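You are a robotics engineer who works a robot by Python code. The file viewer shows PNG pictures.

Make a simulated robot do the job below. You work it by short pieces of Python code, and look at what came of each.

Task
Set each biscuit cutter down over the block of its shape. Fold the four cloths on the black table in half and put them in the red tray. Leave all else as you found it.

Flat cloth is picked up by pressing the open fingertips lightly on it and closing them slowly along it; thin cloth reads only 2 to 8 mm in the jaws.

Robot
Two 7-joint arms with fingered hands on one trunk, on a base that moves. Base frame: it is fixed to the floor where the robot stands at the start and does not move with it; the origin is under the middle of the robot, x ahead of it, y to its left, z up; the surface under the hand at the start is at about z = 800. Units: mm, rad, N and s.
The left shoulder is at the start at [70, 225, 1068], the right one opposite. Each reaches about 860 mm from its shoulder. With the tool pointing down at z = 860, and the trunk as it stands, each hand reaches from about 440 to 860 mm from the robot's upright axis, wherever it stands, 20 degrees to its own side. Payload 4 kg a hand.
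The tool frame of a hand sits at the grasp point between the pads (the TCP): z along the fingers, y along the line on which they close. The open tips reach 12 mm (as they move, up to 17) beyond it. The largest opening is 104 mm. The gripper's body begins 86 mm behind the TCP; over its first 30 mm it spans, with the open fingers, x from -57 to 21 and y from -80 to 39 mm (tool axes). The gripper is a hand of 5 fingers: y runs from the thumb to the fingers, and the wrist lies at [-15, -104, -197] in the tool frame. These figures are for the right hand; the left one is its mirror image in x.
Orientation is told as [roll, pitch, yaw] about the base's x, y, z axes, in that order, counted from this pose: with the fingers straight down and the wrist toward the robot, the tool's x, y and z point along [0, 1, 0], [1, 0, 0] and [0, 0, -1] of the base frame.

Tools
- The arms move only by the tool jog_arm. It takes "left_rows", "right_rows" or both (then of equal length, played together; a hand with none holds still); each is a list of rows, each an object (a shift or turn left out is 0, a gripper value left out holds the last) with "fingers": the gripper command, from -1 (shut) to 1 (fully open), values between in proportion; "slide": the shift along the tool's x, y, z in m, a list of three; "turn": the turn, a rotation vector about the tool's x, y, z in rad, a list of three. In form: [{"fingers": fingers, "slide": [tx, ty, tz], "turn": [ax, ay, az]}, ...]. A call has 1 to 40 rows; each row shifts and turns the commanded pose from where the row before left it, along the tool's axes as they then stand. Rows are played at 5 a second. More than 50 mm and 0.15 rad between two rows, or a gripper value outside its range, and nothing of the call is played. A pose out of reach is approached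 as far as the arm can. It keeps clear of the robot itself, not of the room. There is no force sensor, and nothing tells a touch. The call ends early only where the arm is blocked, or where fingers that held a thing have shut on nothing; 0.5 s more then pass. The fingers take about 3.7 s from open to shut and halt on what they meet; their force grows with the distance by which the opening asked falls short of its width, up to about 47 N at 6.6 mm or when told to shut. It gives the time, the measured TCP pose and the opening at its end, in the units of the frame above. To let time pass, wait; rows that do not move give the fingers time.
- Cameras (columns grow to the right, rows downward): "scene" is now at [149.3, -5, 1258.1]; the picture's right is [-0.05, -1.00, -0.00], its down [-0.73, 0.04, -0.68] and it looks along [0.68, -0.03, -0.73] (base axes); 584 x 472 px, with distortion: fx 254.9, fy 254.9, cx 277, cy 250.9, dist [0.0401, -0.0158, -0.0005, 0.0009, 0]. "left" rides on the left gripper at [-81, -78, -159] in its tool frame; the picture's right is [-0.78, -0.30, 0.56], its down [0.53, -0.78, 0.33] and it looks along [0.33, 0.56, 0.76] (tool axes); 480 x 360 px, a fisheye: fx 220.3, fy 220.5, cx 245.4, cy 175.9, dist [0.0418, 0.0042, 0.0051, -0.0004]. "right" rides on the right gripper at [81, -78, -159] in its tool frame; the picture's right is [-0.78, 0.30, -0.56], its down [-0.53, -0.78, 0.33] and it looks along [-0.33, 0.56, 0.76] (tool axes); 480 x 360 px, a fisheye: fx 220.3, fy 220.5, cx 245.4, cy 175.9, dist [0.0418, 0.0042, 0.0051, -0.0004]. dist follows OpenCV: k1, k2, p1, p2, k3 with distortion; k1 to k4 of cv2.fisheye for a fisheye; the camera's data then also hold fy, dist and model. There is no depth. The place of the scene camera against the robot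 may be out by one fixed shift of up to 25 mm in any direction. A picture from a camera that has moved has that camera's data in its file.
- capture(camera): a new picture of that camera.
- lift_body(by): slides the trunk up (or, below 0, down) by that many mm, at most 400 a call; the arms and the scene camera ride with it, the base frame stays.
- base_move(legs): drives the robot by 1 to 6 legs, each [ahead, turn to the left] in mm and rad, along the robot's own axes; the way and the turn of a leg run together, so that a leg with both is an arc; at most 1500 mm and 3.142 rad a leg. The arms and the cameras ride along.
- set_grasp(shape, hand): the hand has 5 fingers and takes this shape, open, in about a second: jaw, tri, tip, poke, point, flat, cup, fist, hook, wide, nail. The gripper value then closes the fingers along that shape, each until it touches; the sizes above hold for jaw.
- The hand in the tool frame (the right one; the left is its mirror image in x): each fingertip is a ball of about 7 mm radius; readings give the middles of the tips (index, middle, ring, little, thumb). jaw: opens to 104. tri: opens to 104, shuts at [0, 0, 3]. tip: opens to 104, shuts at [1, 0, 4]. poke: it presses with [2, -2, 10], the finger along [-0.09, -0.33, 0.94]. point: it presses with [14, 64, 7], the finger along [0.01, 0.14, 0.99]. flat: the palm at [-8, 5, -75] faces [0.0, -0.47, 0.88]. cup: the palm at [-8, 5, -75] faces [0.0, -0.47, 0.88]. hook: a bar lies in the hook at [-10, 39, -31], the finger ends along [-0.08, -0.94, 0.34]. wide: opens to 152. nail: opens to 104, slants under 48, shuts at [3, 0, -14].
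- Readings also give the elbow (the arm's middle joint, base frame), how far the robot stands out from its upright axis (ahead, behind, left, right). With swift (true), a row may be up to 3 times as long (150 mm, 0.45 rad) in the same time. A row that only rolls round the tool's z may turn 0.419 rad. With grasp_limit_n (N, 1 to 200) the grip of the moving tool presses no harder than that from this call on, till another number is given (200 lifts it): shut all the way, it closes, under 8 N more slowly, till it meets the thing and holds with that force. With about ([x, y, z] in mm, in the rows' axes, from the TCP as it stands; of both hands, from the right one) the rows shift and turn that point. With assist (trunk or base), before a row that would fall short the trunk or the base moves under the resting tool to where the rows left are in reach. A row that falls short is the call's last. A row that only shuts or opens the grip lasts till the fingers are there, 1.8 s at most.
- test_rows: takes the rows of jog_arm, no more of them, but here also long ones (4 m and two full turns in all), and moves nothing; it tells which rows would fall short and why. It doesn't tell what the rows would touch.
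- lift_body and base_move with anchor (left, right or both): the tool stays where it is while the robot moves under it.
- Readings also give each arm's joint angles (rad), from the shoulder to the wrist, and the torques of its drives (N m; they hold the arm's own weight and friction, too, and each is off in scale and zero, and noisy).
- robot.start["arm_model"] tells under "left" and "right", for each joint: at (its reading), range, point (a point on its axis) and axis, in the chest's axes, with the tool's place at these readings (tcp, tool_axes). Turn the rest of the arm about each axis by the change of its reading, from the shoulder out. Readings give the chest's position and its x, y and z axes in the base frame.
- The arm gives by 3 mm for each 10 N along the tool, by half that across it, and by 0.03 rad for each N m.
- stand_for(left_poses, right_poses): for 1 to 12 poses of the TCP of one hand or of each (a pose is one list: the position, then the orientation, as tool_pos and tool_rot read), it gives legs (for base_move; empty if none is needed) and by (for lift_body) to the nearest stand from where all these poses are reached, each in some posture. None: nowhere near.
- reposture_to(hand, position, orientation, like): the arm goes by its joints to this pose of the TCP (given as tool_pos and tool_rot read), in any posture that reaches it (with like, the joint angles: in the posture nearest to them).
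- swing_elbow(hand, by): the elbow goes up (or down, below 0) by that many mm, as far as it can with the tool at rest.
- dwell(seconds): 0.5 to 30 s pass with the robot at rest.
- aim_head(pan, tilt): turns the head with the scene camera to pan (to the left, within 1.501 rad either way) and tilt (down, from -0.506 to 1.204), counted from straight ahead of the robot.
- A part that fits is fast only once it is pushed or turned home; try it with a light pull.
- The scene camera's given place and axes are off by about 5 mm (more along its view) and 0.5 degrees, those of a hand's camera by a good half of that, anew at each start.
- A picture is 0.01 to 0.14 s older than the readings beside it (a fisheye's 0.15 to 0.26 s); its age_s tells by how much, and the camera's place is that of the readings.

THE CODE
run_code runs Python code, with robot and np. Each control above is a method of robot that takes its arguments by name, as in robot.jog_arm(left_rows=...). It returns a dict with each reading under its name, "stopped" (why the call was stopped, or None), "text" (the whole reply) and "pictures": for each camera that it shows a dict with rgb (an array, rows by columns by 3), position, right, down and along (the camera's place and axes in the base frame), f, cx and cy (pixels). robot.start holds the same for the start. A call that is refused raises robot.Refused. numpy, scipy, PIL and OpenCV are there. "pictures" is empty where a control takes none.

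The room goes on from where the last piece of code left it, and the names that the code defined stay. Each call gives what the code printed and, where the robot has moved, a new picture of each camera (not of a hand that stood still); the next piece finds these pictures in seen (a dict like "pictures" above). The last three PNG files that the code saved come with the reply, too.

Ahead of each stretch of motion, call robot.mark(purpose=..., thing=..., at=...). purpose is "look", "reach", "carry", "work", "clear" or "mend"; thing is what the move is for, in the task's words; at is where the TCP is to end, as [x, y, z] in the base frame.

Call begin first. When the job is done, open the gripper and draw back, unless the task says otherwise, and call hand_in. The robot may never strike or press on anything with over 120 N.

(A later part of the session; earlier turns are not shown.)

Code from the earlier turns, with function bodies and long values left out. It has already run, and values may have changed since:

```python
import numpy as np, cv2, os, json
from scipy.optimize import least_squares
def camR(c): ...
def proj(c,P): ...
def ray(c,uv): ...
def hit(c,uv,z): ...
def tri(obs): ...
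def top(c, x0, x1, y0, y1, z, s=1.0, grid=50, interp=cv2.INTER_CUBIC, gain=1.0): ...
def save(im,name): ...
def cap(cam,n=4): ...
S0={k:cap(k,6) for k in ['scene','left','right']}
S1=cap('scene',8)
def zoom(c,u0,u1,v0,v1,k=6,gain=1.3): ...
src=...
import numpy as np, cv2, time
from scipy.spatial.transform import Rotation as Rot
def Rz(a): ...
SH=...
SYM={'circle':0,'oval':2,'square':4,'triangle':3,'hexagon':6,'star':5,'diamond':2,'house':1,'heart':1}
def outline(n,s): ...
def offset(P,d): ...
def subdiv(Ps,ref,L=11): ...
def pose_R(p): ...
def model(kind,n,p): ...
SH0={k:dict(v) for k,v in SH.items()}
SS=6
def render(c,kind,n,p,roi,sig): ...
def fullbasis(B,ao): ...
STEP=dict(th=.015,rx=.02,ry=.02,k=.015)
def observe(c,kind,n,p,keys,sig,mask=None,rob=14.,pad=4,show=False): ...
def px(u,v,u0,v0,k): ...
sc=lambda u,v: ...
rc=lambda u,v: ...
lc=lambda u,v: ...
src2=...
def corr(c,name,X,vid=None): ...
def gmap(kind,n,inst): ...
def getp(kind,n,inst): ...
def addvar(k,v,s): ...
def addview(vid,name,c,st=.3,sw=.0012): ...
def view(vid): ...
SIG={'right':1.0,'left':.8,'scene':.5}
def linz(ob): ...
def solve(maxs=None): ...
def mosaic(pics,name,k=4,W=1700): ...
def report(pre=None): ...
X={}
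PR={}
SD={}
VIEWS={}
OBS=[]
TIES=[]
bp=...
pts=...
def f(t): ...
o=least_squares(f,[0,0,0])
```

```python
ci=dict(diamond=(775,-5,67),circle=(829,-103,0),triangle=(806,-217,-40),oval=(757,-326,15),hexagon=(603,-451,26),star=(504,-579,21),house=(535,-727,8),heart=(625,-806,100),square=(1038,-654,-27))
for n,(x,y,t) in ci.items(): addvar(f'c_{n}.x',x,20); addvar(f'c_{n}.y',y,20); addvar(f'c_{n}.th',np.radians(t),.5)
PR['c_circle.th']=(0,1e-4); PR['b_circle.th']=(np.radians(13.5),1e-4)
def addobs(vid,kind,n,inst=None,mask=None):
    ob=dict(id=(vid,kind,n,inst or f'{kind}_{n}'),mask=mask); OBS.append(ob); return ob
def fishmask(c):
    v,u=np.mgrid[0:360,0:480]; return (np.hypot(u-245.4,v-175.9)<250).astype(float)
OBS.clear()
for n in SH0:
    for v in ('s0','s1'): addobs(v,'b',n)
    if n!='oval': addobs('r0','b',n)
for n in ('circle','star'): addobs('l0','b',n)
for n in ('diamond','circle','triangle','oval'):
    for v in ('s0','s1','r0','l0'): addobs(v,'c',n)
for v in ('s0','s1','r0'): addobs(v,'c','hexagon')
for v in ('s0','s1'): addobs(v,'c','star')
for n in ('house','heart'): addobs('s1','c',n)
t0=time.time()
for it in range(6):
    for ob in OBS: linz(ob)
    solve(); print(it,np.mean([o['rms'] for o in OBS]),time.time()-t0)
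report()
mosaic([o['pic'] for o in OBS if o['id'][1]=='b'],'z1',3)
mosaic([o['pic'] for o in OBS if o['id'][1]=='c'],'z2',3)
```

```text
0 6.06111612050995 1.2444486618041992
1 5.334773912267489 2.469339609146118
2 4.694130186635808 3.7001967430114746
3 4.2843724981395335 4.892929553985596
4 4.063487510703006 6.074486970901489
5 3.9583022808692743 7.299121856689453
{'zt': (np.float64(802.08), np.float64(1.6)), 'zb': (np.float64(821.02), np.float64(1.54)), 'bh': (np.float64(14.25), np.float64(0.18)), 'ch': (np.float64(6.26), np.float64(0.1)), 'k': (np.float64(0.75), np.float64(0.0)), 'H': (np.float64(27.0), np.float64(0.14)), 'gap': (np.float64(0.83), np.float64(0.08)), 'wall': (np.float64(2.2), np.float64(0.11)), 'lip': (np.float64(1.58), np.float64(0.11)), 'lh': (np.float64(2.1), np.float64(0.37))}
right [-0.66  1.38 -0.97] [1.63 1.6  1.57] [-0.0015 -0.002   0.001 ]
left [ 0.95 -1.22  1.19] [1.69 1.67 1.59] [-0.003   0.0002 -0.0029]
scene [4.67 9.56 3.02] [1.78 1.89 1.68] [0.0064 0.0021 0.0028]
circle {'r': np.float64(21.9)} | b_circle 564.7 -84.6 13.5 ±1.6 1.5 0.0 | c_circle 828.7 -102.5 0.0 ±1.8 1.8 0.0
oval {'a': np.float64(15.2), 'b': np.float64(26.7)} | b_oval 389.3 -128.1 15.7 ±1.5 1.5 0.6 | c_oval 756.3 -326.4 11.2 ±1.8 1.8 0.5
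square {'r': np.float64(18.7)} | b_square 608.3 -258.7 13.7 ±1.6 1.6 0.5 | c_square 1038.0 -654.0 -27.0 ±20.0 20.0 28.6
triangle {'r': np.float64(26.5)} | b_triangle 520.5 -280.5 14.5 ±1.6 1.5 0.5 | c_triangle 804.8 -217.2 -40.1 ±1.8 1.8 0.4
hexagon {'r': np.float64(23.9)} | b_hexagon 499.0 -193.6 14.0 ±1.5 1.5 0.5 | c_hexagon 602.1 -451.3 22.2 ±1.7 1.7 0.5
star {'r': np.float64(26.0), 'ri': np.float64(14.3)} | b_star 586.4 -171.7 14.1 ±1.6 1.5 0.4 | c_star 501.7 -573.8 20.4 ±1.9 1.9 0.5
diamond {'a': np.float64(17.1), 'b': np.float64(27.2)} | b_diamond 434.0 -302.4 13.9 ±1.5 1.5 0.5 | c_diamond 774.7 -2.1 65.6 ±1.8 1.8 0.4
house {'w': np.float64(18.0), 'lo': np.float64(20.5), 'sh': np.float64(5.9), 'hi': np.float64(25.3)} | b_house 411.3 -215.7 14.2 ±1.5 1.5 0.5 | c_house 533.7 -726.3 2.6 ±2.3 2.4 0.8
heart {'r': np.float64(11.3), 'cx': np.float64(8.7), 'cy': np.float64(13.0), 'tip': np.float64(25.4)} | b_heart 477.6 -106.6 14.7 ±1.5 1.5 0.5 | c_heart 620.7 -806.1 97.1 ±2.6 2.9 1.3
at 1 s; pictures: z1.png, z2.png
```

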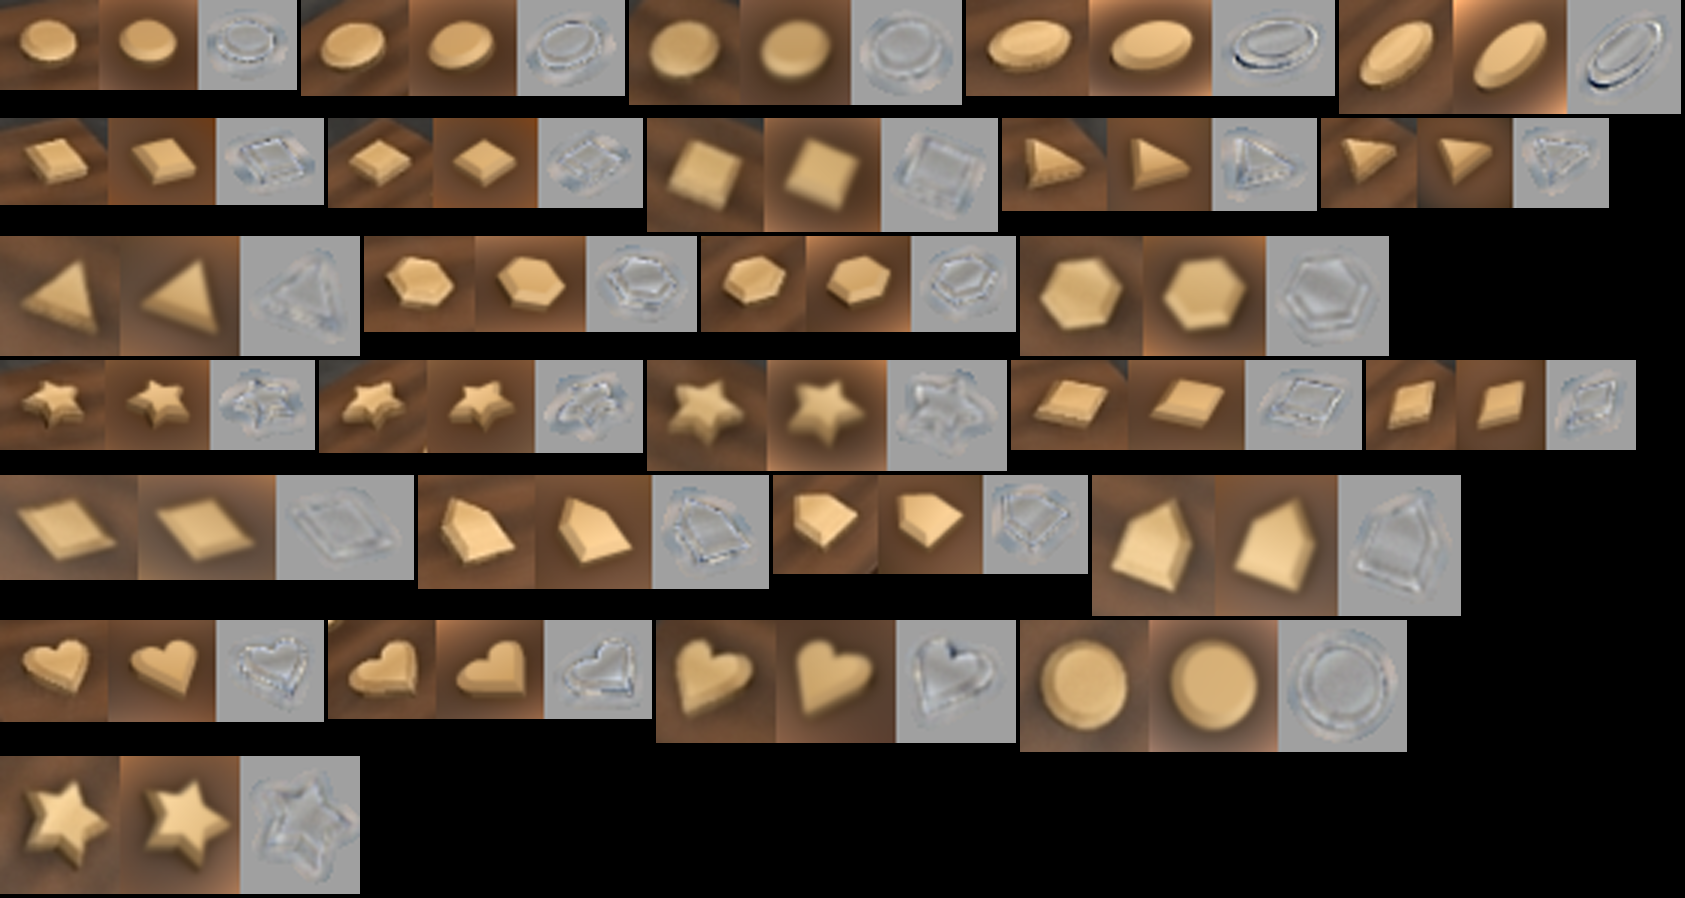

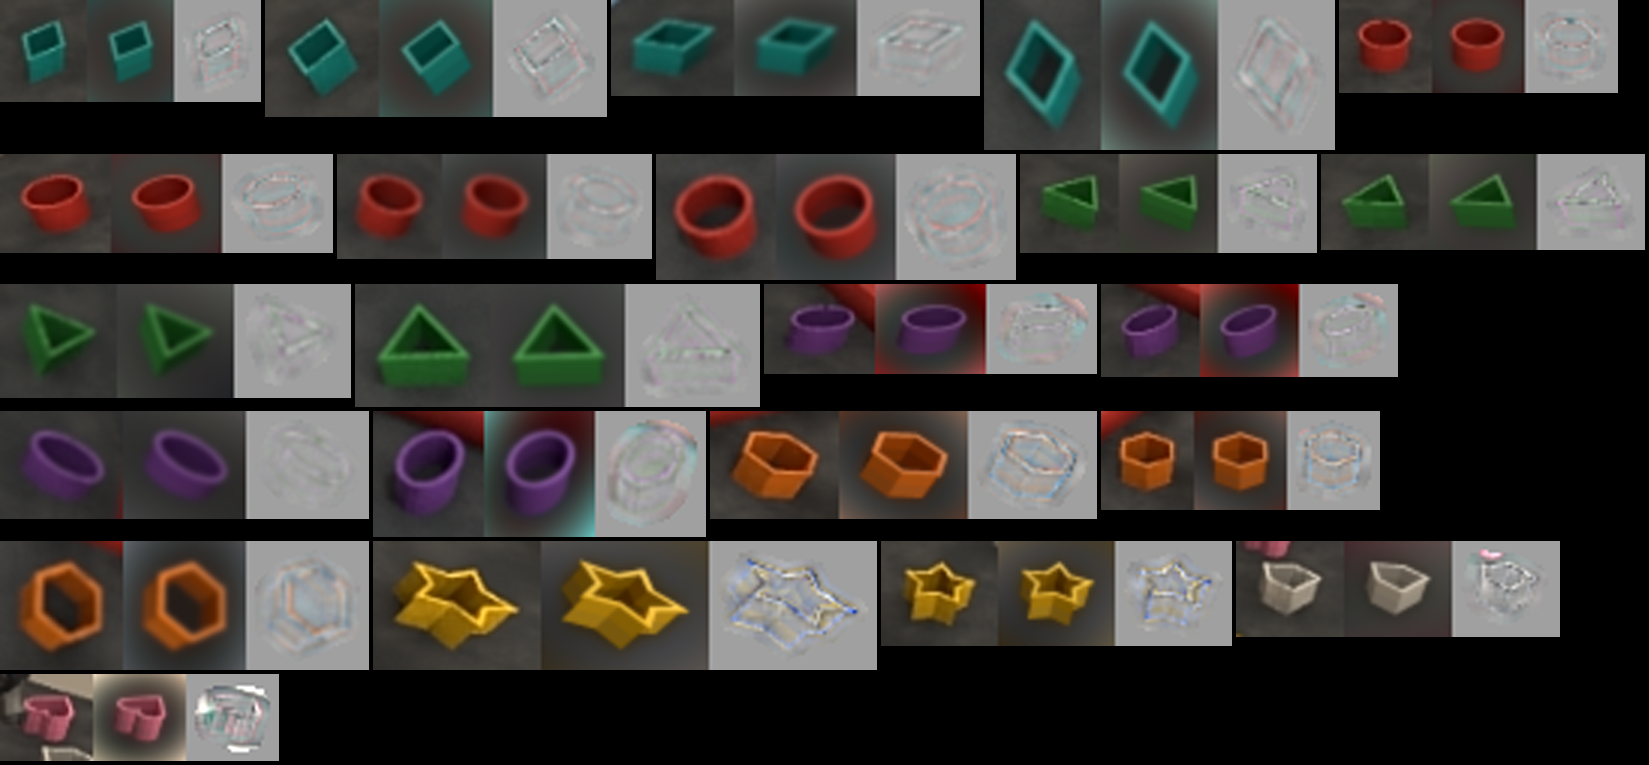

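```python
for it in range(8):
    for ob in OBS: linz(ob)
    solve()
report()
R0=np.array([[0,1,0],[1,0,0],[0,0,-1.]]).T
def toolR(rpy): return Rot.from_euler('xyz',rpy).as_matrix()@R0
def rpy_of(R): return Rot.from_matrix(R@R0.T).as_euler('xyz')
AM=robot.start['arm_model']
def fk(hand,q):
    m=AM[hand]; R=np.eye(3); t=np.zeros(3); pts=[];ax=[]
    for i in range(7):
        a=np.array(m['axis'][i]); p=np.array(m['point'][i]); pts.append(R@p+t); ax.append(R@a)
        Ri=cv2.Rodrigues(a/np.linalg.norm(a)*(q[i]-m['at'][i]))[0]
        t=t+R@(p-Ri@p); R=R@Ri
    return R@np.array(m['tcp'])+t,R@np.array(m['tool_axes']).T,np.array(pts),np.array(ax)
def ik(hand,P,R,q0=None,marg=.05):
    m=AM[hand]; lo,hi=np.array(m['range']).T; lo=lo+marg; hi=hi-marg; lo[3]=.3
    q=np.array(q0 if q0 is not None else m['at'],float)
    for it in range(60):
        p,Rr,pts,ax=fk(hand,q); e=np.r_[P-p,200*cv2.Rodrigues(R@Rr.T)[0].ravel()]
        if np.linalg.norm(e)<.5: break
        J=np.vstack([np.cross(ax,p-pts).T,200*ax.T]); e2=e*min(1,100/np.linalg.norm(e))
        dq=J.T@np.linalg.solve(J@J.T+100*np.eye(6),e2)
        fr=~(((q<=lo+1e-6)&(dq<0))|((q>=hi-1e-6)&(dq>0)))
        if not fr.all(): J=J*fr; dq=J.T@np.linalg.solve(J@J.T+100*np.eye(6),e2)
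        q=np.clip(q+dq,lo,hi)
    return q,np.linalg.norm(e)
def reach(hand,P,yaw,stand,cz=1068,q0=None,rp=(0,0)):
    x,y,h=stand; Rb=Rz(np.radians(h)); Pc=Rb.T@(np.array(P,float)-[x,y,cz])
    return ik(hand,Pc,Rb.T@toolR([rp[0],rp[1],np.radians(yaw)]),q0)
PL=dict(hexagon=(-8,-16),star=(20,14),oval=(11,14),triangle=(-40,14),circle=(15,15),diamond=(34,-18),house=(3,14),heart=(47,-36),square=(-27,14))
def evalstand(st,hand='right',cz=1068):
    s=''
    for n,(a,b) in PL.items():
        e1=reach(hand,[X[f'c_{n}.x'],X[f'c_{n}.y'],820],a,st,cz); e2=reach(hand,[X[f'b_{n}.x'],X[f'b_{n}.y'],840],b,st,cz)
        s+=f' {n[:4]} {e1[1]:.0f}/{e2[1]:.0f}({e1[0][3]:.1f},{e2[0][3]:.1f})'
    print(hand,np.round(st),cz,s)
TH=np.radians(14); 
def uv2xy(u,v): return (Rz(TH)@[u,v,0])[:2]
def xy2uv(x,y): return (Rz(-TH)@[x,y,0])[:2]
for h in (0,14,25): evalstand((0,0,h)); evalstand((0,0,h),'left')
for v in (-300,-450,-600,-750):
    for h in (0,14,35,55): evalstand((*uv2xy(0,v),h))
print('wall base',[xy2uv(*hit(view('s1'),px(u,v,0,0,3),0)[:2]) for u,v in [(1180,678),(1560,838)]],'leg',xy2uv(*hit(view('s1'),px(1063,914,0,0,3),0)[:2]))
print('table',[xy2uv(*hit(view('s1'),px(u,v,0,0,3),802)[:2]) for u,v in [(828,382),(1272,523),(440,1400),(10,737)]])
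```

```text
{'zt': (np.float64(801.7), np.float64(1.6)), 'zb': (np.float64(820.7), np.float64(1.54)), 'bh': (np.float64(14.29), np.float64(0.17)), 'ch': (np.float64(6.36), np.float64(0.1)), 'k': (np.float64(0.74), np.float64(0.0)), 'H': (np.float64(27.08), np.float64(0.14)), 'gap': (np.float64(0.87), np.float64(0.08)), 'wall': (np.float64(2.18), np.float64(0.11)), 'lip': (np.float64(1.56), np.float64(0.11)), 'lh': (np.float64(2.11), np.float64(0.35))}
right [-0.27  1.32 -1.24] [1.63 1.6  1.57] [-0.0016 -0.0018  0.0002]
left [ 0.78 -1.03  1.4 ] [1.69 1.67 1.59] [-0.0026  0.0001 -0.0031]
scene [4.41 9.8  2.26] [1.78 1.89 1.68] [0.0065 0.0023 0.0025]
circle {'r': np.float64(21.9)} | b_circle 564.9 -84.5 13.5 ±1.6 1.5 0.0 | c_circle 829.3 -102.3 0.0 ±1.8 1.8 0.0
oval {'a': np.float64(14.9), 'b': np.float64(26.6)} | b_oval 389.8 -128.3 13.6 ±1.5 1.5 0.6 | c_oval 756.8 -326.6 11.5 ±1.8 1.8 0.5
square {'r': np.float64(18.7)} | b_square 608.6 -258.8 13.8 ±1.6 1.6 0.5 | c_square 1038.0 -654.0 -27.0 ±20.0 20.0 28.6
triangle {'r': np.float64(26.6)} | b_triangle 520.7 -280.7 14.6 ±1.6 1.5 0.5 | c_triangle 805.2 -217.2 -40.0 ±1.8 1.8 0.4
hexagon {'r': np.float64(23.8)} | b_hexagon 499.1 -193.6 14.2 ±1.5 1.5 0.5 | c_hexagon 602.5 -451.9 21.5 ±1.7 1.7 0.5
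star {'r': np.float64(26.0), 'ri': np.float64(14.2)} | b_star 586.6 -171.6 14.1 ±1.6 1.5 0.4 | c_star 501.8 -574.5 20.5 ±1.9 1.9 0.5
diamond {'a': np.float64(17.3), 'b': np.float64(27.5)} | b_diamond 434.0 -302.8 13.9 ±1.5 1.5 0.5 | c_diamond 775.0 -1.9 65.5 ±1.8 1.8 0.4
house {'w': np.float64(18.1), 'lo': np.float64(20.8), 'sh': np.float64(5.6), 'hi': np.float64(25.0)} | b_house 411.5 -215.8 14.1 ±1.5 1.5 0.5 | c_house 534.1 -727.3 2.3 ±2.3 2.4 0.8
heart {'r': np.float64(11.2), 'cx': np.float64(7.9), 'cy': np.float64(13.3), 'tip': np.float64(26.7)} | b_heart 478.4 -106.3 15.0 ±1.5 1.5 0.5 | c_heart 621.0 -806.5 95.8 ±2.6 2.9 1.1
right [0 0 0] 1068  hexa 0/0(1.5,2.2) star 0/0(1.3,1.8) oval 59/15(1.2,2.5) tria 142/0(1.5,2.0) circ 323/29(1.4,2.0) diam 254/0(1.6,2.4) hous 0/3(0.4,2.5) hear 129/49(0.3,2.2) squa 570/0(0.5,1.7)
left [0 0 0] 1068  hexa 387/0(0.6,1.5) star 630/0(0.6,1.0) oval 201/0(0.3,1.8) tria 92/219(0.3,1.0) circ 74/0(0.3,1.4) diam 22/130(0.3,1.3) hous 803/12(0.8,1.5) hear 720/0(0.3,1.8) squa 566/253(0.3,0.7)
right [ 0  0 14] 1068  hexa 0/0(1.7,2.4) star 0/0(1.4,2.0) oval 0/54(1.1,2.5) tria 52/0(1.3,2.2) circ 77/0(1.3,2.1) diam 86/18(1.5,2.5) hous 0/35(0.5,2.5) hear 122/0(0.3,2.3) squa 325/0(0.3,1.9)
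left [ 0  0 14] 1068  hexa 580/59(0.8,1.3) star 740/174(0.8,0.9) oval 509/9(0.3,1.7) tria 306/308(0.3,1.1) circ 174/0(0.3,1.2) diam 113/231(0.3,1.4) hous 910/213(0.8,1.4) hear 939/0(0.7,1.6) squa 785/240(0.3,1.0)
right [ 0  0 25] 1068  hexa 0/10(1.8,2.5) star 0/0(1.4,2.2) oval 0/80(1.3,2.5) tria 0/0(1.1,2.3) circ 15/0(1.1,2.2) diam 13/32(1.3,2.5) hous 0/50(0.4,2.5) hear 125/0(0.3,2.4) squa 270/0(0.3,2.0)
left [ 0  0 25] 1068  hexa 625/153(1.2,1.4) star 754/330(1.0,1.1) oval 659/269(0.6,1.7) tria 481/455(0.3,1.1) circ 465/135(0.3,1.1) diam 203/335(0.3,1.5) hous 931/315(1.0,1.5) hear 1037/0(0.8,1.4) squa 896/438(0.3,0.9)
right [  73. -291.    0.] 1068  hexa 1/162(2.1,2.3) star 0/162(2.3,2.2) oval 123/188(1.8,2.5) tria 254/71(1.8,2.3) circ 310/227(1.8,2.2) diam 356/92(1.9,2.5) hous 0/121(2.0,2.5) hear 0/356(1.1,2.4) squa 226/102(1.2,2.1)
right [  73. -291.   14.] 1068  hexa 0/103(2.3,2.3) star 0/83(2.4,2.1) oval 26/137(1.7,2.5) tria 159/11(1.7,2.4) circ 203/147(1.7,2.1) diam 250/55(1.8,2.5) hous 0/77(2.1,2.5) hear 0/455(1.2,2.4) squa 153/23(0.9,2.1)
right [  73. -291.   35.] 1068  hexa 5/23(2.5,2.4) star 3/0(2.5,2.2) oval 0/72(1.9,2.5) tria 30/35(1.5,2.5) circ 52/34(1.4,2.1) diam 93/108(1.6,2.5) hous 13/57(2.1,2.5) hear 0/92(1.2,2.2) squa 554/0(1.2,2.3)
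right [  73. -291.   55.] 1068  hexa 20/28(2.5,2.5) star 268/4(2.5,2.5) oval 0/51(2.1,2.5) tria 0/82(1.6,2.5) circ 0/0(1.5,2.3) diam 0/108(1.5,2.5) hous 76/98(1.7,2.5) hear 0/18(0.9,2.2) squa 40/19(0.3,2.5)
right [ 109. -437.    0.] 1068  hexa 87/273(2.2,2.4) star 10/274(2.5,2.2) oval 205/379(1.9,2.5) tria 340/178(2.0,2.3) circ 405/345(2.0,2.3) diam 463/195(2.0,2.5) hous 0/235(2.4,2.5) hear 0/560(1.7,2.5) squa 225/206(1.3,2.2)
right [ 109. -437.   14.] 1068  hexa 23/209(2.2,2.3) star 48/193(2.5,2.1) oval 109/250(1.8,2.4) tria 245/114(1.8,2.3) circ 300/264(1.8,2.2) diam 359/147(1.9,2.5) hous 13/180(2.5,2.5) hear 0/407(1.8,2.4) squa 131/126(1.1,2.1)
right [ 109. -437.   35.] 1068  hexa 5/114(2.5,2.2) star 84/76(2.5,2.1) oval 0/162(1.8,2.4) tria 109/28(1.6,2.4) circ 143/139(1.6,2.0) diam 199/83(1.7,2.5) hous 21/105(2.5,2.5) hear 0/190(1.9,2.2) squa 47/16(0.9,2.1)
right [ 109. -437.   55.] 1068  hexa 52/29(2.5,2.2) star 70/0(2.5,2.2) oval 0/84(2.1,2.4) tria 0/29(1.4,2.5) circ 12/29(1.3,2.0) diam 55/40(1.4,2.5) hous 38/46(2.5,2.5) hear 73/91(1.4,2.0) squa 0/0(0.7,2.4)
right [ 145. -582.    0.] 1068  hexa 188/393(2.3,2.4) star 70/395(2.5,2.3) oval 305/620(2.1,2.5) tria 440/297(2.0,2.4) circ 513/470(2.0,2.3) diam 579/476(2.1,2.5) hous 17/504(2.5,2.5) hear 0/673(2.1,2.5) squa 254/321(1.5,2.3)
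right [ 145. -582.   14.] 1068  hexa 120/325(2.2,2.3) star 43/314(2.5,2.2) oval 210/571(1.9,2.5) tria 345/228(1.9,2.3) circ 410/389(1.9,2.2) diam 478/440(1.9,2.5) hous 57/299(2.5,2.4) hear 0/617(2.2,2.5) squa 152/240(1.3,2.2)
right [ 145. -582.   35.] 1068  hexa 29/217(2.3,2.2) star 84/185(2.5,2.0) oval 71/272(1.8,2.3) tria 203/125(1.7,2.2) circ 249/256(1.6,2.0) diam 316/257(1.7,2.4) hous 100/204(2.5,2.3) hear 0/404(2.3,2.2) squa 34/118(1.0,2.1)
right [ 145. -582.   55.] 1068  hexa 5/114(2.5,2.1) star 136/68(2.5,1.9) oval 0/169(1.9,2.2) tria 79/35(1.4,2.2) circ 106/128(1.4,1.9) diam 163/93(1.5,2.3) hous 88/115(2.5,2.3) hear 110/186(2.1,1.9) squa 0/12(1.1,2.0)
right [ 181. -728.    0.] 1068  hexa 300/727(2.3,2.5) star 181/523(2.5,2.3) oval 416/874(2.1,2.5) tria 551/630(2.1,2.5) circ 629/892(2.1,2.5) diam 702/598(2.2,2.5) hous 84/573(2.5,2.5) hear 0/795(2.2,2.5) squa 310/446(1.7,2.3)
right [ 181. -728.   14.] 1068  hexa 229/450(2.2,2.3) star 130/442(2.5,2.2) oval 323/735(2.0,2.5) tria 456/352(2.0,2.3) circ 529/696(1.9,2.5) diam 604/573(2.0,2.5) hous 56/620(2.5,2.5) hear 0/729(2.4,2.5) squa 205/364(1.5,2.2)
right [ 181. -728.   35.] 1068  hexa 124/461(2.2,2.3) star 68/306(2.5,2.0) oval 177/393(1.8,2.2) tria 309/236(1.7,2.2) circ 367/382(1.7,2.0) diam 441/379(1.7,2.4) hous 82/319(2.5,2.2) hear 35/428(2.5,2.1) squa 68/233(1.2,2.0)
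right [ 181. -728.   55.] 1068  hexa 31/213(2.2,1.9) star 60/173(2.5,1.8) oval 48/272(1.7,2.0) tria 174/124(1.5,2.0) circ 214/242(1.4,1.8) diam 282/177(1.5,2.1) hous 126/208(2.5,2.1) hear 42/292(2.5,1.9) squa 0/108(1.1,1.9)
wall base [array([  410.60484181, -1791.20385819]), array([ -372.17245059, -1792.09880024])] leg [ 295.47831469 -980.54692545]
table [array([  921.16268501, -1031.62139477]), array([  249.84453266, -1029.46535483]), array([265.23998616,  -1.78441484]), array([920.54492804,   2.21501464])]
at 1 s; pictures: none, as the robot has not moved
```

```python
print(fk('right',AM['right']['at'])[0], fk('right',np.zeros(7))[0], np.round(fk('right',np.zeros(7))[2]), np.round(fk('right',np.zeros(7))[3],2))
q,e=reach('right',[757,-327,820],11,(0,0,0)); print(np.round(q,2),e, np.round(fk('right',q)[2]))
q,e=reach('right',[565,-84,840],15,(0,0,0)); print(np.round(q,2),e, np.round(fk('right',q)[2]))
for n,(a,b) in PL.items():
    ps=[[X[f'c_{n}.x'],X[f'c_{n}.y'],820,0,0,np.radians(a)],[X[f'b_{n}.x'],X[f'b_{n}.y'],840,0,0,np.radians(b)]]
    ps=[[float(v) for v in p] for p in ps]
    for hand in ('right',):
        r=robot.stand_for(**{hand+'_poses':ps}); print(n,hand,r['text'])
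```

```text
[ 447.1 -415.3  -32. ] [  34.60002928 -210.04027178 -860.33614052] [[  70. -155.    0.]
 [  70. -225.    0.]
 [  70. -225.  -99.]
 [  90. -225. -330.]
 [  70. -225. -429.]
 [  70. -225. -640.]
 [  70. -225. -695.]] [[ 0. -1.  0.]
 [-1.  0. -0.]
 [ 0. -0. -1.]
 [-0. -1.  0.]
 [ 0. -0. -1.]
 [-0. -1.  0.]
 [ 0. -0. -1.]]
[-1.1   2.52  0.41  1.23  2.81 -0.21 -0.49] 59.35496978400715 [[  70. -155.    0.]
 [  70. -225.    0.]
 [ 141. -283.   36.]
 [ 321. -412.  107.]
 [ 413. -414.   64.]
 [ 588. -391.  -50.]
 [ 626. -380.  -88.]]
[-1.1   2.52  0.89  1.96  1.05 -0.7   1.37] 29.36613085239642 [[  70. -155.    0.]
 [  70. -225.    0.]
 [ 141. -283.   36.]
 [ 322. -406.  114.]
 [ 377. -332.   72.]
 [ 455. -162.  -26.]
 [ 488. -149.  -68.]]
hexagon right legs: []
by: 0.0
star right legs: [[75.0, 0.0]]
by: 0.0
oval right legs: [[0.0, -1.107], [167.7, 0.0], [0.0, 1.107]]
by: 0.0
triangle right legs: [[0.0, 0.464], [167.7, 0.0], [0.0, -0.464]]
by: 0.0
circle right legs: [[0.0, 0.464], [167.7, 0.0], [0.0, -0.464]]
by: 0.0
diamond right legs: [[0.0, 0.785], [212.1, 0.0], [0.0, -0.785]]
by: 0.0
house right legs: [[0.0, -1.571], [150.0, 0.0], [0.0, 1.571]]
by: 0.0
heart right legs: [[0.0, -1.107], [335.4, 0.0], [0.0, 1.368]]
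by: 0.0
square right legs: [[0.0, -0.895], [480.2, 0.0], [0.0, 1.157]]
by: 0.0
at 1 s; pictures: scene
```

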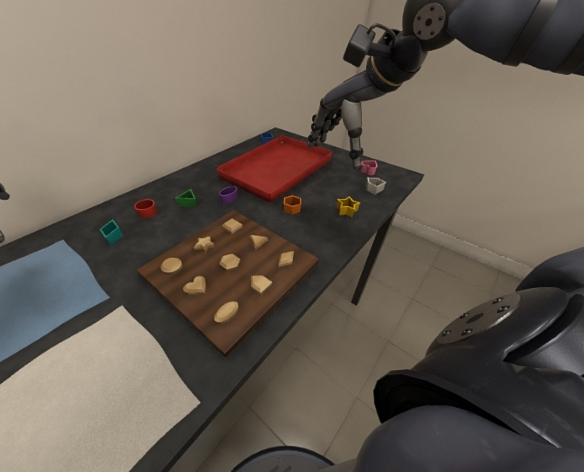

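```python
Z={h:fk(h,np.zeros(7)) for h in ('left','right')}
print(np.round(Z['left'][3],2))
def rod(a,t):
    a=np.array(a,float); K=np.array([[0,-a[2],a[1]],[a[2],0,-a[0]],[-a[1],a[0],0]]); t=np.asarray(t,float)[...,None,None]
    return np.eye(3)+np.sin(t)*K+(1-np.cos(t))*(K@K)
wrap=lambda a:(a+np.pi)%(2*np.pi)-np.pi
def ikall(hand,P,R,ns=72):
    p0,Rt0,pts,ax=Z[hand]; ax=np.round(ax); S=pts[1]; lo,hi=np.array(AM[hand]['range']).T
    Rw=R@Rt0.T; Wc=P-Rw@(p0-pts[5]); d=Wc-S; D=np.linalg.norm(d)
    q4s=np.linspace(.13,2.6,200); w=np.array([20,0,-330])+rod(ax[3],q4s)@np.array([-20,0,-310.]); L=np.linalg.norm(w,axis=1)
    if D>L[0] or D<L[-1]: return np.zeros((0,7)),np.zeros(0),np.zeros((0,3)),D
    q4=np.interp(-D,-L,q4s); w=np.array([20,0,-330])+rod(ax[3],q4)@np.array([-20,0,-310.]); w/=np.linalg.norm(w); e=d/D
    c=np.cross(w,e); Ra=rod(c/np.linalg.norm(c),np.arccos(w@e)); Rs=rod(e,np.arange(ns)*2*np.pi/ns)@Ra
    a=Rot.from_matrix(Rs).as_euler('YXZ'); out=[]
    El=S+Rs@np.array([20,0,-330.])
    b=Rot.from_matrix(np.swapaxes(Rs@rod(ax[3],q4),1,2)@Rw).as_euler('ZYZ')
    for f1 in (0,1):
        aa=a if not f1 else np.c_[a[:,0]+np.pi,np.pi-a[:,1],a[:,2]+np.pi]
        for f2 in (0,1):
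            bb=b if not f2 else np.c_[b[:,0]+np.pi,-b[:,1],b[:,2]+np.pi]
            out.append(wrap(np.c_[aa[:,0]*ax[0,1],aa[:,1]*ax[1,0],aa[:,2]*ax[2,2],np.full(ns,q4),bb[:,0]*ax[4,2],bb[:,1]*ax[5,1],bb[:,2]*ax[6,2]]))
    Q=np.vstack(out); M=np.minimum(Q-lo,hi-Q).min(1)
    return Q,M,np.vstack([El]*4),D
def best(hand,P,yaw,stand,cz=1068,rp=(0,0),branch=None):
    x,y,h=stand; Rb=Rz(np.radians(h)); Pc=Rb.T@(np.array(P,float)-[x,y,cz])
    Q,M,El,D=ikall(hand,Pc,Rb.T@toolR([rp[0],rp[1],np.radians(yaw)]))
    if not len(Q): return -1,None,D
    sg=1 if hand=='left' else -1
    ok=(El[:,2]+cz>900)&(Q[:,1]<1.5)
    if branch is not None: ok&=(np.sign(Q[:,5])==branch)
    M=np.where(ok,M,-2); i=M.argmax(); return M[i],Q[i],D
m,q,D=best('right',[757,-327,820],11,(0,0,0)); print(m,np.round(q,2),D,fk('right',q)[0]+[0,0,1068])
def evalstand(st,hand='right',cz=1068,br=None):
    s=''
    for n,(a,b) in PL.items():
        e1=best(hand,[X[f'c_{n}.x'],X[f'c_{n}.y'],820],a,st,cz,branch=br); e2=best(hand,[X[f'b_{n}.x'],X[f'b_{n}.y'],840],b,st,cz,branch=br)
        s+=f' {n[:4]} {e1[0]:.1f}/{e2[0]:.1f}({e1[2]:.0f},{e2[2]:.0f})'
    print(hand[0],np.round(st),cz,s)
for h in (0,14,25): evalstand((0,0,h)); evalstand((0,0,h),'left')
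for v in (-150,-300,-450,-600):
    for h in (0,14,35,55): evalstand((*uv2xy(0,v),h))
```

```text
[[ 0. -1.  0.]
 [ 1.  0.  0.]
 [-0.  0.  1.]
 [-0. -1.  0.]
 [-0.  0.  1.]
 [ 0. -1.  0.]
 [-0.  0.  1.]]
0.7624313595769285 [ 1.55  0.61 -1.74  0.8   1.69 -0.78 -0.02] 605.3852590678956 [ 757.04544125 -327.01885055  820.10446103]
r [0 0 0] 1068  hexa 1.0/0.3(487,329) star 1.0/0.7(526,420) oval 0.8/-0.0(605,232) tria -1.0/0.5(651,367) circ -1.0/0.6(669,411) diam -1.0/0.1(647,269) hous 0.3/0.0(637,248) hear -1.0/0.4(831,358) squa -1.0/0.8(955,448)
l [0 0 0] 1068  hexa -1.0/0.3(780,503) star -1.0/0.1(886,580) oval -1.0/0.2(807,424) tria -1.0/-0.3(760,622) circ -1.0/0.4(739,507) diam -1.0/-0.1(670,552) hous -1.0/0.0(1010,511) hear -1.0/0.6(1195,422) squa -1.0/-1.0(1204,659)
r [ 0  0 14] 1068  hexa 0.8/0.1(454,275) star 0.6/0.5(514,368) oval 1.1/-1.0(561,176) tria 0.8/0.3(597,325) circ 0.7/0.4(615,355) diam 0.9/-0.0(591,226) hous 0.5/-1.0(630,202) hear -1.0/0.2(821,302) squa -1.0/0.6(919,402)
l [ 0  0 14] 1068  hexa -1.0/-0.0(821,549) star -1.0/-0.3(918,628) oval -1.0/0.0(855,463) tria -1.0/-1.0(814,664) circ -1.0/0.1(794,558) diam -1.0/-0.4(726,591) hous -1.0/-0.3(1041,548) hear -1.0/0.3(1227,474) squa -1.0/-1.0(1253,704)
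r [ 0  0 25] 1068  hexa 0.7/0.0(441,238) star 0.7/0.3(518,334) oval 1.2/-1.0(535,137) tria 0.7/0.2(560,304) circ 1.0/0.3(577,315) diam 1.1/-1.0(550,207) hous 0.3/-1.0(637,178) hear -1.0/0.1(825,257) squa -1.0/0.5(900,375)
l [ 0  0 25] 1068  hexa -1.0/-0.3(847,581) star -1.0/-1.0(936,661) oval -1.0/-0.2(888,490) tria -1.0/-1.0(854,690) circ -1.0/-0.2(834,593) diam -1.0/-0.6(767,615) hous -1.0/-0.5(1058,572) hear -1.0/0.1(1246,511) squa -1.0/-1.0(1286,735)
r [  36. -146.    0.] 1068  hexa 0.6/0.4(403,347) star 0.6/0.7(398,416) oval 1.0/0.1(553,277) tria -1.0/0.3(646,322) circ -1.0/0.7(668,438) diam -1.0/0.0(663,242) hous 1.0/0.0(500,239) hear -1.0/0.3(695,421) squa -1.0/0.6(870,412)
r [  36. -146.   14.] 1068  hexa 0.4/0.2(358,291) star 0.5/0.4(377,358) oval 1.0/-0.0(501,225) tria 0.7/0.1(589,268) circ 0.7/0.5(611,381) diam 0.6/-1.0(606,185) hous 0.7/-1.0(487,183) hear -1.0/0.5(680,369) squa -1.0/0.4(828,357)
r [  36. -146.   35.] 1068  hexa 0.3/-1.0(323,207) star 0.5/0.1(386,279) oval 0.8/-1.0(443,143) tria 0.6/-1.0(512,205) circ 1.0/0.2(533,297) diam 1.0/-1.0(524,112) hous 0.7/-1.0(506,102) hear -1.0/0.2(694,286) squa -1.0/0.2(790,290)
r [  36. -146.   55.] 1068  hexa 0.4/-1.0(337,143) star 0.3/-0.0(436,230) oval 0.7/-1.0(425,66) tria 0.5/-1.0(461,195) circ 0.9/-0.0(480,229) diam 0.9/-1.0(462,102) hous 0.3/-1.0(559,72) hear -1.0/-1.0(741,205) squa -1.0/0.1(790,265)
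r [  73. -291.    0.] 1068  hexa 0.5/0.3(364,422) star 0.2/0.5(292,462) oval 0.7/0.2(540,380) tria -1.0/0.4(676,343) circ -1.0/0.2(699,509) diam -1.0/0.2(712,299) hous 0.5/0.3(373,313) hear 0.9/-0.0(566,520) squa -1.0/0.7(804,429)
r [  73. -291.   14.] 1068  hexa 0.3/0.5(309,373) star 0.1/0.6(257,408) oval 0.9/0.3(483,340) tria 0.4/0.2(619,287) circ -1.0/0.5(643,458) diam -1.0/0.0(656,250) hous 0.4/0.1(351,267) hear 0.7/0.2(545,476) squa -1.0/0.5(756,372)
r [  73. -291.   35.] 1068  hexa 0.0/0.2(244,291) star 0.0/0.3(247,322) oval 0.6/0.1(408,271) tria 0.5/-1.0(535,203) circ 0.9/0.5(558,375) diam 0.8/-1.0(571,169) hous 0.4/-1.0(360,190) hear 0.5/0.4(551,400) squa -1.0/0.2(706,288)
r [  73. -291.   55.] 1068  hexa -0.0/-1.0(225,210) star 0.2/0.0(289,246) oval 0.5/-1.0(364,197) tria 0.4/-1.0(467,137) circ 0.9/0.2(490,294) diam 0.9/-1.0(497,90) hous 0.4/-1.0(411,113) hear 0.2/0.3(594,320) squa -1.0/-0.0(693,226)
r [ 109. -437.    0.] 1068  hexa 0.5/-0.1(384,529) star 0.0/0.0(239,547) oval 0.4/-0.2(567,507) tria -1.0/0.3(735,421) circ -1.0/-0.3(760,609) diam -1.0/0.1(786,407) hous 0.1/0.0(271,429) hear 0.8/-0.7(450,639) squa -1.0/0.3(762,493)
r [ 109. -437.   14.] 1068  hexa 0.3/0.1(328,488) star -1.0/0.3(185,499) oval 0.8/-0.0(511,475) tria -1.0/0.5(681,372) circ -1.0/0.0(706,565) diam -1.0/0.3(734,368) hous -0.0/0.2(233,392) hear 0.7/-0.3(420,602) squa -1.0/0.6(709,441)
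r [ 109. -437.   35.] 1068  hexa 0.0/0.4(245,415) star -1.0/0.6(132,418) oval 0.7/0.3(426,414) tria 0.5/0.2(596,292) circ 0.5/0.5(620,488) diam -1.0/0.2(650,300) hous -0.1/0.3(221,327) hear 0.6/0.2(413,532) squa -1.0/0.4(646,357)
r [ 109. -437.   55.] 1068  hexa -1.0/0.3(181,336) star -1.0/0.4(148,337) oval 0.4/0.4(359,344) tria 0.4/-1.0(519,211) circ 0.8/0.5(543,407) diam 0.9/-0.0(570,226) hous 0.1/0.1(263,255) hear 0.4/0.3(450,455) squa 0.6/0.1(617,277)
r [ 145. -582.    0.] 1068  hexa 0.3/-1.0(456,654) star 0.1/-1.0(271,656) oval -0.1/-1.0(630,644) tria -1.0/-0.1(818,530) circ -1.0/-1.0(843,727) diam -1.0/-0.3(880,536) hous -0.0/-0.4(229,561) hear 0.4/-1.0(360,770) squa -1.0/-0.2(749,589)
r [ 145. -582.   14.] 1068  hexa 0.5/-0.4(406,618) star -0.1/-0.2(219,614) oval 0.3/-0.6(577,617) tria -1.0/0.1(768,489) circ -1.0/-1.0(792,688) diam -1.0/-0.1(832,504) hous -1.0/-0.2(175,531) hear 0.3/-1.0(317,737) squa -1.0/0.1(692,543)
r [ 145. -582.   35.] 1068  hexa 0.3/0.1(324,552) star -1.0/0.4(138,539) oval 0.7/-0.1(492,560) tria -1.0/0.5(685,417) circ -1.0/-0.0(709,616) diam -1.0/0.2(751,443) hous -1.0/0.2(114,472) hear 0.2/-1.0(288,672) squa 0.6/0.6(618,465)
r [ 145. -582.   55.] 1068  hexa 0.0/0.4(244,476) star -1.0/0.5(71,459) oval 0.6/0.3(414,493) tria 0.4/0.4(604,339) circ 0.5/0.5(628,538) diam -1.0/0.4(669,373) hous -1.0/0.4(123,403) hear 0.3/0.2(310,598) squa 0.8/0.5(572,384)
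at 1 s; pictures: none, as the robot has not moved
```

```python
# grasp directions in the shape's own frame (thumb -> fingers), degrees
GD=dict(hexagon=[30+60*k for k in range(6)],star=[72*k for k in range(5)],oval=[0,180],triangle=[0,120,240],circle=list(range(0,360,20)),
        diamond=[32,-32,212,148],house=[0,90,-90],heart=[180,-50,50,90,-90],square=[0,90,180,270])
w180=lambda a:(a+180)%360-180
def options(n):
    out=[]
    for g in GD[n]:
        a=w180(np.degrees(X[f'c_{n}.th'])+g); k=SYM[n] or 18
        for j in range(k):
            b=w180(14+g+360/k*j)
            if -100<a<110 and -100<b<120 and abs(a-b)<130: out.append((round(a),round(b)))
    return out
import functools
def bestopt(n,st,cz):
    @functools.lru_cache(None)
    def f(kind,a):
        z=820 if kind=='c' else 840
        v=[best('right',[X[f'{kind}_{n}.x'],X[f'{kind}_{n}.y'],zz],a,st,cz,branch=-1) for zz in (z,z+50)]
        return min(min(m,(635-D)/60) for m,q,D in v)
    r=[(min(f('c',a),f('b',b),.6)-abs(a-b)*.001,a,b) for a,b in options(n)]
    return max(r)
for st in [(0,0,0),(0,0,7),(0,0,14),(0,0,21)]:
    for cz in (1068,1150,1230):
        print(st,cz,' '.join('%s %.2f(%d,%d)'%((n[:4],)+bestopt(n,st,cz)) for n in PL if n not in('heart','square')))
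for v in (-450,-525,-600):
  for h in (35,45,55):
    for cz in (1068,1150):
        st=(*uv2xy(0,v),h); print(v,h,cz,' '.join('%s %.2f(%d,%d)'%((n[:4],)+bestopt(n,st,cz)) for n in ('heart','square','house','oval','diamond')))
```

```text
(0, 0, 0) 1068 hexa 0.55(52,104) star 0.59(20,14) oval -0.02(11,14) tria -1.05(-40,14) circ -1.01(40,34) diam -1.05(34,-18) hous 0.14(-88,-76)
(0, 0, 0) 1150 hexa 0.55(52,104) star 0.59(20,14) oval 0.00(11,14) tria -1.05(-40,14) circ -1.01(20,14) diam -1.05(34,-18) hous 0.12(-88,-76)
(0, 0, 0) 1230 hexa 0.52(-8,44) star 0.59(20,14) oval -0.08(11,14) tria -1.05(-40,14) circ -1.04(0,-6) diam -1.05(34,-18) hous -0.01(-88,-76)
(0, 0, 7) 1068 hexa 0.55(52,104) star 0.56(20,14) oval -1.00(11,14) tria 0.14(-40,14) circ -0.05(0,-6) diam -0.03(34,-18) hous 0.09(-88,-76)
(0, 0, 7) 1150 hexa 0.55(52,104) star 0.58(20,14) oval -1.00(11,14) tria -0.06(-40,14) circ -1.01(40,34) diam -0.00(34,-18) hous 0.06(-88,-76)
(0, 0, 7) 1230 hexa 0.55(52,104) star 0.59(20,14) oval 0.03(11,14) tria -1.05(-40,14) circ -1.01(20,14) diam -1.05(34,-18) hous 0.07(-88,-76)
(0, 0, 14) 1068 hexa 0.55(52,104) star 0.53(20,86) oval -1.00(11,14) tria 0.25(-40,14) circ 0.40(0,-6) diam -0.09(34,-18) hous 0.05(-88,-76)
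(0, 0, 14) 1150 hexa 0.55(52,104) star 0.53(20,86) oval -1.00(11,14) tria 0.27(-40,14) circ 0.20(0,-6) diam -0.07(34,-18) hous 0.03(-88,-76)
(0, 0, 14) 1230 hexa 0.55(52,104) star 0.56(20,14) oval -0.04(11,14) tria 0.00(-40,14) circ -1.01(40,34) diam 0.05(34,-18) hous 0.05(-88,-76)
(0, 0, 21) 1068 hexa 0.54(52,104) star 0.53(20,86) oval -1.00(11,14) tria 0.20(-40,14) circ 0.55(20,74) diam -1.05(98,46) hous -0.01(-88,-76)
(0, 0, 21) 1150 hexa 0.55(52,104) star 0.53(20,86) oval -1.00(11,14) tria 0.22(-40,14) circ 0.53(0,74) diam -0.11(34,-18) hous 0.01(-88,-76)
(0, 0, 21) 1230 hexa 0.55(52,104) star 0.53(20,86) oval -1.00(11,14) tria 0.31(-40,14) circ 0.23(0,-6) diam 0.01(34,-18) hous 0.08(-88,-76)
-450 35 1068 hear 0.09(46,-36) squa -1.04(-27,14) hous 0.15(92,104) oval 0.28(11,14) diam -1.05(34,-18)
-450 35 1150 hear 0.10(46,-36) squa -1.04(-27,14) hous 0.24(92,104) oval 0.27(11,14) diam -1.05(34,-18)
-450 45 1068 hear 0.17(46,-36) squa 0.09(-27,14) hous 0.10(92,104) oval 0.40(11,14) diam 0.02(34,-18)
-450 45 1150 hear 0.11(46,-36) squa -0.11(-27,14) hous 0.12(92,104) oval 0.37(11,14) diam -0.09(34,-18)
-450 55 1068 hear 0.07(46,-36) squa 0.09(-27,14) hous 0.05(2,14) oval 0.37(11,14) diam -0.09(34,-18)
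-450 55 1150 hear 0.03(6,-76) squa 0.05(-27,14) hous 0.07(2,14) oval 0.32(11,14) diam -0.07(34,-18)
-525 35 1068 hear -0.12(46,-36) squa 0.08(-27,14) hous 0.20(92,104) oval 0.14(11,14) diam -1.10(34,-18)
-525 35 1150 hear -0.14(46,-36) squa -0.12(-27,14) hous 0.24(92,104) oval 0.14(11,14) diam -1.28(34,-18)
-525 45 1068 hear 0.09(46,-36) squa 0.42(-27,14) hous 0.21(92,104) oval 0.28(11,14) diam -1.05(34,-18)
-525 45 1150 hear 0.10(46,-36) squa 0.26(-27,14) hous 0.26(92,104) oval 0.28(11,14) diam -1.05(34,-18)
-525 55 1068 hear 0.07(46,-36) squa 0.27(-27,14) hous 0.16(92,104) oval 0.42(11,14) diam 0.01(34,-18)
-525 55 1150 hear 0.13(46,-36) squa 0.29(-27,14) hous 0.18(92,104) oval 0.39(11,14) diam -0.07(34,-18)
-600 35 1068 hear -1.08(46,-36) squa 0.24(-27,14) hous 0.02(92,104) oval -0.08(11,14) diam -1.98(34,-18)
-600 35 1150 hear -1.08(46,-36) squa 0.04(-27,14) hous 0.06(92,104) oval -0.08(11,14) diam -2.14(34,-18)
-600 45 1068 hear -0.23(46,-36) squa 0.49(-27,14) hous 0.01(92,104) oval 0.14(11,14) diam -1.30(34,-18)
-600 45 1150 hear -1.08(46,-36) squa 0.48(-27,14) hous 0.06(92,104) oval 0.14(11,14) diam -1.47(34,-18)
-600 55 1068 hear 0.00(46,-36) squa 0.42(-27,14) hous 0.05(92,104) oval 0.31(11,14) diam -1.05(34,-18)
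-600 55 1150 hear 0.09(46,-36) squa 0.46(-27,14) hous 0.10(92,104) oval 0.30(11,14) diam -1.05(34,-18)
at 1 s; pictures: none, as the robot has not moved
```

```python
c=view('s1')
for uv in [(1107,30),(1075,200),(1035,430)]:
    r=ray(c,px(*uv,0,0,3)); ru=Rz(-TH)@r; pu=Rz(-TH)@c['position']; t=(-1791-pu[1])/ru[1]; print('corner',pu+t*ru)
t0=time.time(); RES={}
for v in (0,-120,-240,-360,-480):
  for h in (0,10,20,30,40,50):
    for cz in (1130,):
        st=(*uv2xy(0,v),h); RES[v,h]={n:bestopt(n,st,cz) for n in PL}
        print(v,h,cz,' '.join('%s %.2f(%d,%d)'%((n[:4],)+b) for n,b in RES[v,h].items() if b[0]>0.0))
print(time.time()-t0)
```

```text
corner [  937.99512147 -1791.          1160.16689695]
corner [  937.48252888 -1791.           922.28961503]
corner [  927.70013407 -1791.           482.50490064]
0 0 1130 hexa 0.55(52,104) star 0.59(20,14) hous 0.11(-88,-76)
0 10 1130 hexa 0.55(52,104) star 0.53(20,86) tria 0.20(-40,14) circ 0.01(0,-6) hous 0.05(-88,-76)
0 20 1130 hexa 0.55(52,104) star 0.53(20,86) tria 0.21(-40,14) circ 0.53(0,74)
0 30 1130 hexa 0.41(52,104) star 0.53(20,86) tria 0.17(-40,14) circ 0.55(40,94)
0 40 1130 hexa 0.25(52,104) star 0.42(20,86) tria 0.16(-40,14) circ 0.53(40,114) diam 0.23(98,46)
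0 50 1130 hexa 0.17(52,44) star 0.23(-52,-58) tria 0.20(-40,14) circ 0.39(60,74) diam 0.22(98,46)
-120 0 1130 hexa 0.55(52,104) star 0.59(20,14) oval 0.09(11,14)
-120 10 1130 hexa 0.55(52,104) star 0.53(20,86) tria 0.13(-40,14) circ 0.01(0,-6)
-120 20 1130 hexa 0.42(52,104) star 0.49(20,86) tria 0.01(-40,14) circ 0.53(20,74) hous 0.07(-88,-76)
-120 30 1130 hexa 0.31(52,104) star 0.43(20,86) circ 0.53(40,94)
-120 40 1130 hexa 0.23(52,104) star 0.37(20,86) circ 0.55(60,114)
-120 50 1130 hexa 0.19(52,104) star 0.36(20,86) circ 0.48(80,114)
-240 0 1130 hexa 0.55(52,104) star 0.59(92,86) oval 0.34(11,14) hous 0.41(92,104) hear 0.06(46,-36)
-240 10 1130 hexa 0.55(52,104) star 0.59(92,86) oval 0.23(11,14) tria 0.07(-40,14) hous 0.26(92,104) hear 0.19(46,-36)
-240 20 1130 hexa 0.40(52,104) star 0.37(92,86) oval 0.12(11,14) circ 0.42(20,14) hous 0.19(-88,-76) hear 0.16(46,-36)
-240 30 1130 hexa 0.26(52,104) star 0.24(92,86) circ 0.55(40,94) hous 0.25(-88,-76) hear 0.06(46,-36)
-240 40 1130 hexa 0.15(52,104) star 0.19(20,86) circ 0.55(60,114) hous 0.11(-88,-76) hear 0.05(6,-76)
-240 50 1130 hexa 0.15(-68,-76) star 0.24(20,86) circ 0.48(80,114) hear 0.12(6,-76)
-360 0 1130 hexa 0.48(52,44) star 0.43(92,86) oval 0.03(11,14) hous 0.56(92,104)
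-360 10 1130 hexa 0.43(52,44) star 0.40(92,86) oval 0.16(11,14) hous 0.42(92,104)
-360 20 1130 hexa 0.31(52,44) star 0.32(92,86) oval 0.26(11,14) tria 0.13(80,14) hous 0.27(92,104) hear 0.06(46,-36)
-360 30 1130 hexa 0.19(52,44) star 0.27(92,86) oval 0.36(11,14) tria 0.00(-40,14) circ 0.48(20,14) hous 0.16(-88,-76) hear 0.13(46,-36)
-360 40 1130 hexa 0.12(-68,-76) star 0.26(92,86) oval 0.26(11,14) circ 0.57(60,94) hous 0.14(-88,-76) hear 0.05(46,-36)
-360 50 1130 hexa 0.09(-68,-76) star 0.29(92,86) oval 0.13(11,14) circ 0.57(80,114) hous 0.16(-88,-76) hear 0.07(6,-76)
-480 0 1130 hexa 0.13(52,104) star 0.07(92,86) hous 0.23(92,104)
-480 10 1130 hexa 0.36(52,104) star 0.22(92,86) hous 0.42(92,104)
-480 20 1130 hexa 0.27(52,44) star 0.11(92,86) hous 0.39(92,104)
-480 30 1130 hexa 0.14(52,44) star 0.02(92,86) oval 0.15(11,14) tria 0.28(80,14) hous 0.30(92,104)
-480 40 1130 hexa 0.03(52,44) oval 0.29(11,14) tria 0.15(-40,14) circ 0.30(40,34) hous 0.22(92,104) hear 0.11(46,-36)
-480 50 1130 oval 0.39(11,14) tria 0.01(-40,14) circ 0.59(60,54) hous 0.12(92,104) hear 0.11(46,-36) squa 0.23(-27,14)
1.7045848369598389
at 1 s; pictures: none, as the robot has not moved
```

```python
P=[X['c_star.x'],X['c_star.y'],930]
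Rb=np.eye(3)
Q,M,El,D=ikall('right',np.array(P)-[0,0,1068],toolR([0,0,np.radians(20.5)]))
for q,m,e in zip(Q,M,El):
    if m>.2 and q[5]<0 and q[1]<1.5: print(np.round(q,2),round(m,2),np.round(e+[0,0,1068]))
robot.mark(purpose='reach',thing='star biscuit cutter',at=[502,-574,818])
r=robot.set_grasp(shape='tri',hand='right'); print(r['text'])
```

```text
[ 1.73  0.22  1.55  1.33 -1.1  -1.79 -1.83] 0.22 [ 384. -316. 1118.]
[ 1.78  0.22  1.61  1.33 -1.18 -1.74 -1.86] 0.27 [ 381. -316. 1134.]
[ 1.83  0.22  1.67  1.33 -1.25 -1.69 -1.88] 0.32 [ 377. -317. 1149.]
[ 1.89  0.23  1.73  1.33 -1.31 -1.63 -1.89] 0.37 [ 372. -319. 1164.]
[ 1.94  0.24  1.79  1.33 -1.38 -1.58 -1.91] 0.43 [ 366. -322. 1178.]
[ 1.99  0.25  1.84  1.33 -1.45 -1.52 -1.91] 0.48 [ 359. -326. 1192.]
[ 2.04  0.27  1.9   1.33 -1.52 -1.47 -1.92] 0.54 [ 352. -330. 1205.]
[ 2.1   0.28  1.96  1.33 -1.58 -1.41 -1.92] 0.59 [ 343. -335. 1218.]
[ 2.15  0.31  2.01  1.33 -1.65 -1.36 -1.92] 0.55 [ 334. -342. 1229.]
[ 2.19  0.33  2.07  1.33 -1.72 -1.3  -1.91] 0.5 [ 324. -348. 1239.]
[ 2.24  0.36  2.12  1.33 -1.79 -1.25 -1.9 ] 0.45 [ 314. -356. 1249.]
[ 2.29  0.38  2.17  1.33 -1.86 -1.19 -1.89] 0.39 [ 303. -364. 1257.]
[ 2.34  0.41  2.22  1.33 -1.94 -1.14 -1.87] 0.34 [ 291. -372. 1264.]
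[ 2.38  0.45  2.28  1.33 -2.02 -1.09 -1.84] 0.29 [ 280. -381. 1270.]
[ 2.42  0.48  2.33  1.33 -2.1  -1.04 -1.81] 0.24 [ 268. -391. 1274.]
[ 1.25  1.49 -1.03  1.33  1.82 -1.22 -0.56] 0.78 [ 114. -553. 1064.]
[ 0.86  1.46 -0.57  1.33  1.75 -1.28 -0.55] 0.73 [ 118. -551. 1049.]
[ 0.7   1.41 -0.34  1.33  1.68 -1.33 -0.54] 0.68 [ 123. -549. 1034.]
[ 0.62  1.36 -0.2   1.33  1.62 -1.39 -0.53] 0.62 [ 129. -547. 1020.]
[ 0.59  1.31 -0.09  1.33  1.55 -1.44 -0.53] 0.56 [ 135. -543. 1006.]
[ 0.58  1.25 -0.02  1.33  1.48 -1.5  -0.53] 0.51 [ 143. -538.  993.]
[ 0.58  1.2   0.05  1.33  1.41 -1.55 -0.54] 0.45 [ 152. -533.  980.]
[ 0.59  1.15  0.11  1.33  1.35 -1.61 -0.55] 0.4 [ 161. -527.  969.]
[ 0.61  1.1   0.17  1.33  1.28 -1.66 -0.57] 0.35 [ 171. -520.  959.]
[ 0.63  1.05  0.22  1.33  1.21 -1.71 -0.58] 0.29 [ 181. -513.  949.]
[ 0.66  1.    0.27  1.33  1.14 -1.77 -0.61] 0.24 [ 192. -505.  941.]
time: 2.3
left_tool_pos: [602.6, 99.6, 1021.8]
left_tool_rot: [0.0, 0.0, 0.0]
left_finger_gap: 103.6
left_shape: jaw
left_fingertips: [[-5.9, 57.8, 3.3], [10.4, 58.3, 3.1], [27.9, 60.0, 0.2], [43.1, 57.5, -18.4], [0.2, -59.1, 2.0]]
left_joint angles: [1.583, 0.482, -1.114, 1.635, 1.021, -1.716, 0.983]
left_joint torques: [17.42, 0.71, 7.22, -0.87, -0.76, 0.37, 0.01]
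left_elbow: [371.0, 362.0, 1080.0]
right_tool_pos: [447.3, -415.5, 1035.3]
right_tool_rot: [0.002, -0.002, 0.0]
right_finger_gap: 102.3
right_shape: tri
right_fingertips: [[7.7, 58.5, 2.9], [-8.8, 58.8, 4.4], [-25.7, -7.0, -51.1], [-36.4, -9.0, -55.7], [-0.2, -58.7, 2.1]]
right_joint angles: [0.304, 2.0, -0.054, 2.004, 1.801, -1.035, 0.433]
right_joint torques: [7.17, 13.18, 7.16, -2.46, -0.23, 0.62, -0.02]
right_elbow: [48.0, -526.0, 1204.0]
trunk travel left (down, up): [-563.0, 377.0]
robot x, y, heading: [-1.3, -1.4, 0.001]
stands out: [680.0, 270.0, 440.0, 600.0]
chest position: [0.1, -0.1, 1067.6]
chest axes: [[1.0, 0.0, -0.0001], [0.0, 1.0, 0.0001], [0.0001, -0.0001, 1.0]]
head pan, tilt: [-0.618, 0.801]
at 2 s; pictures: scene
```

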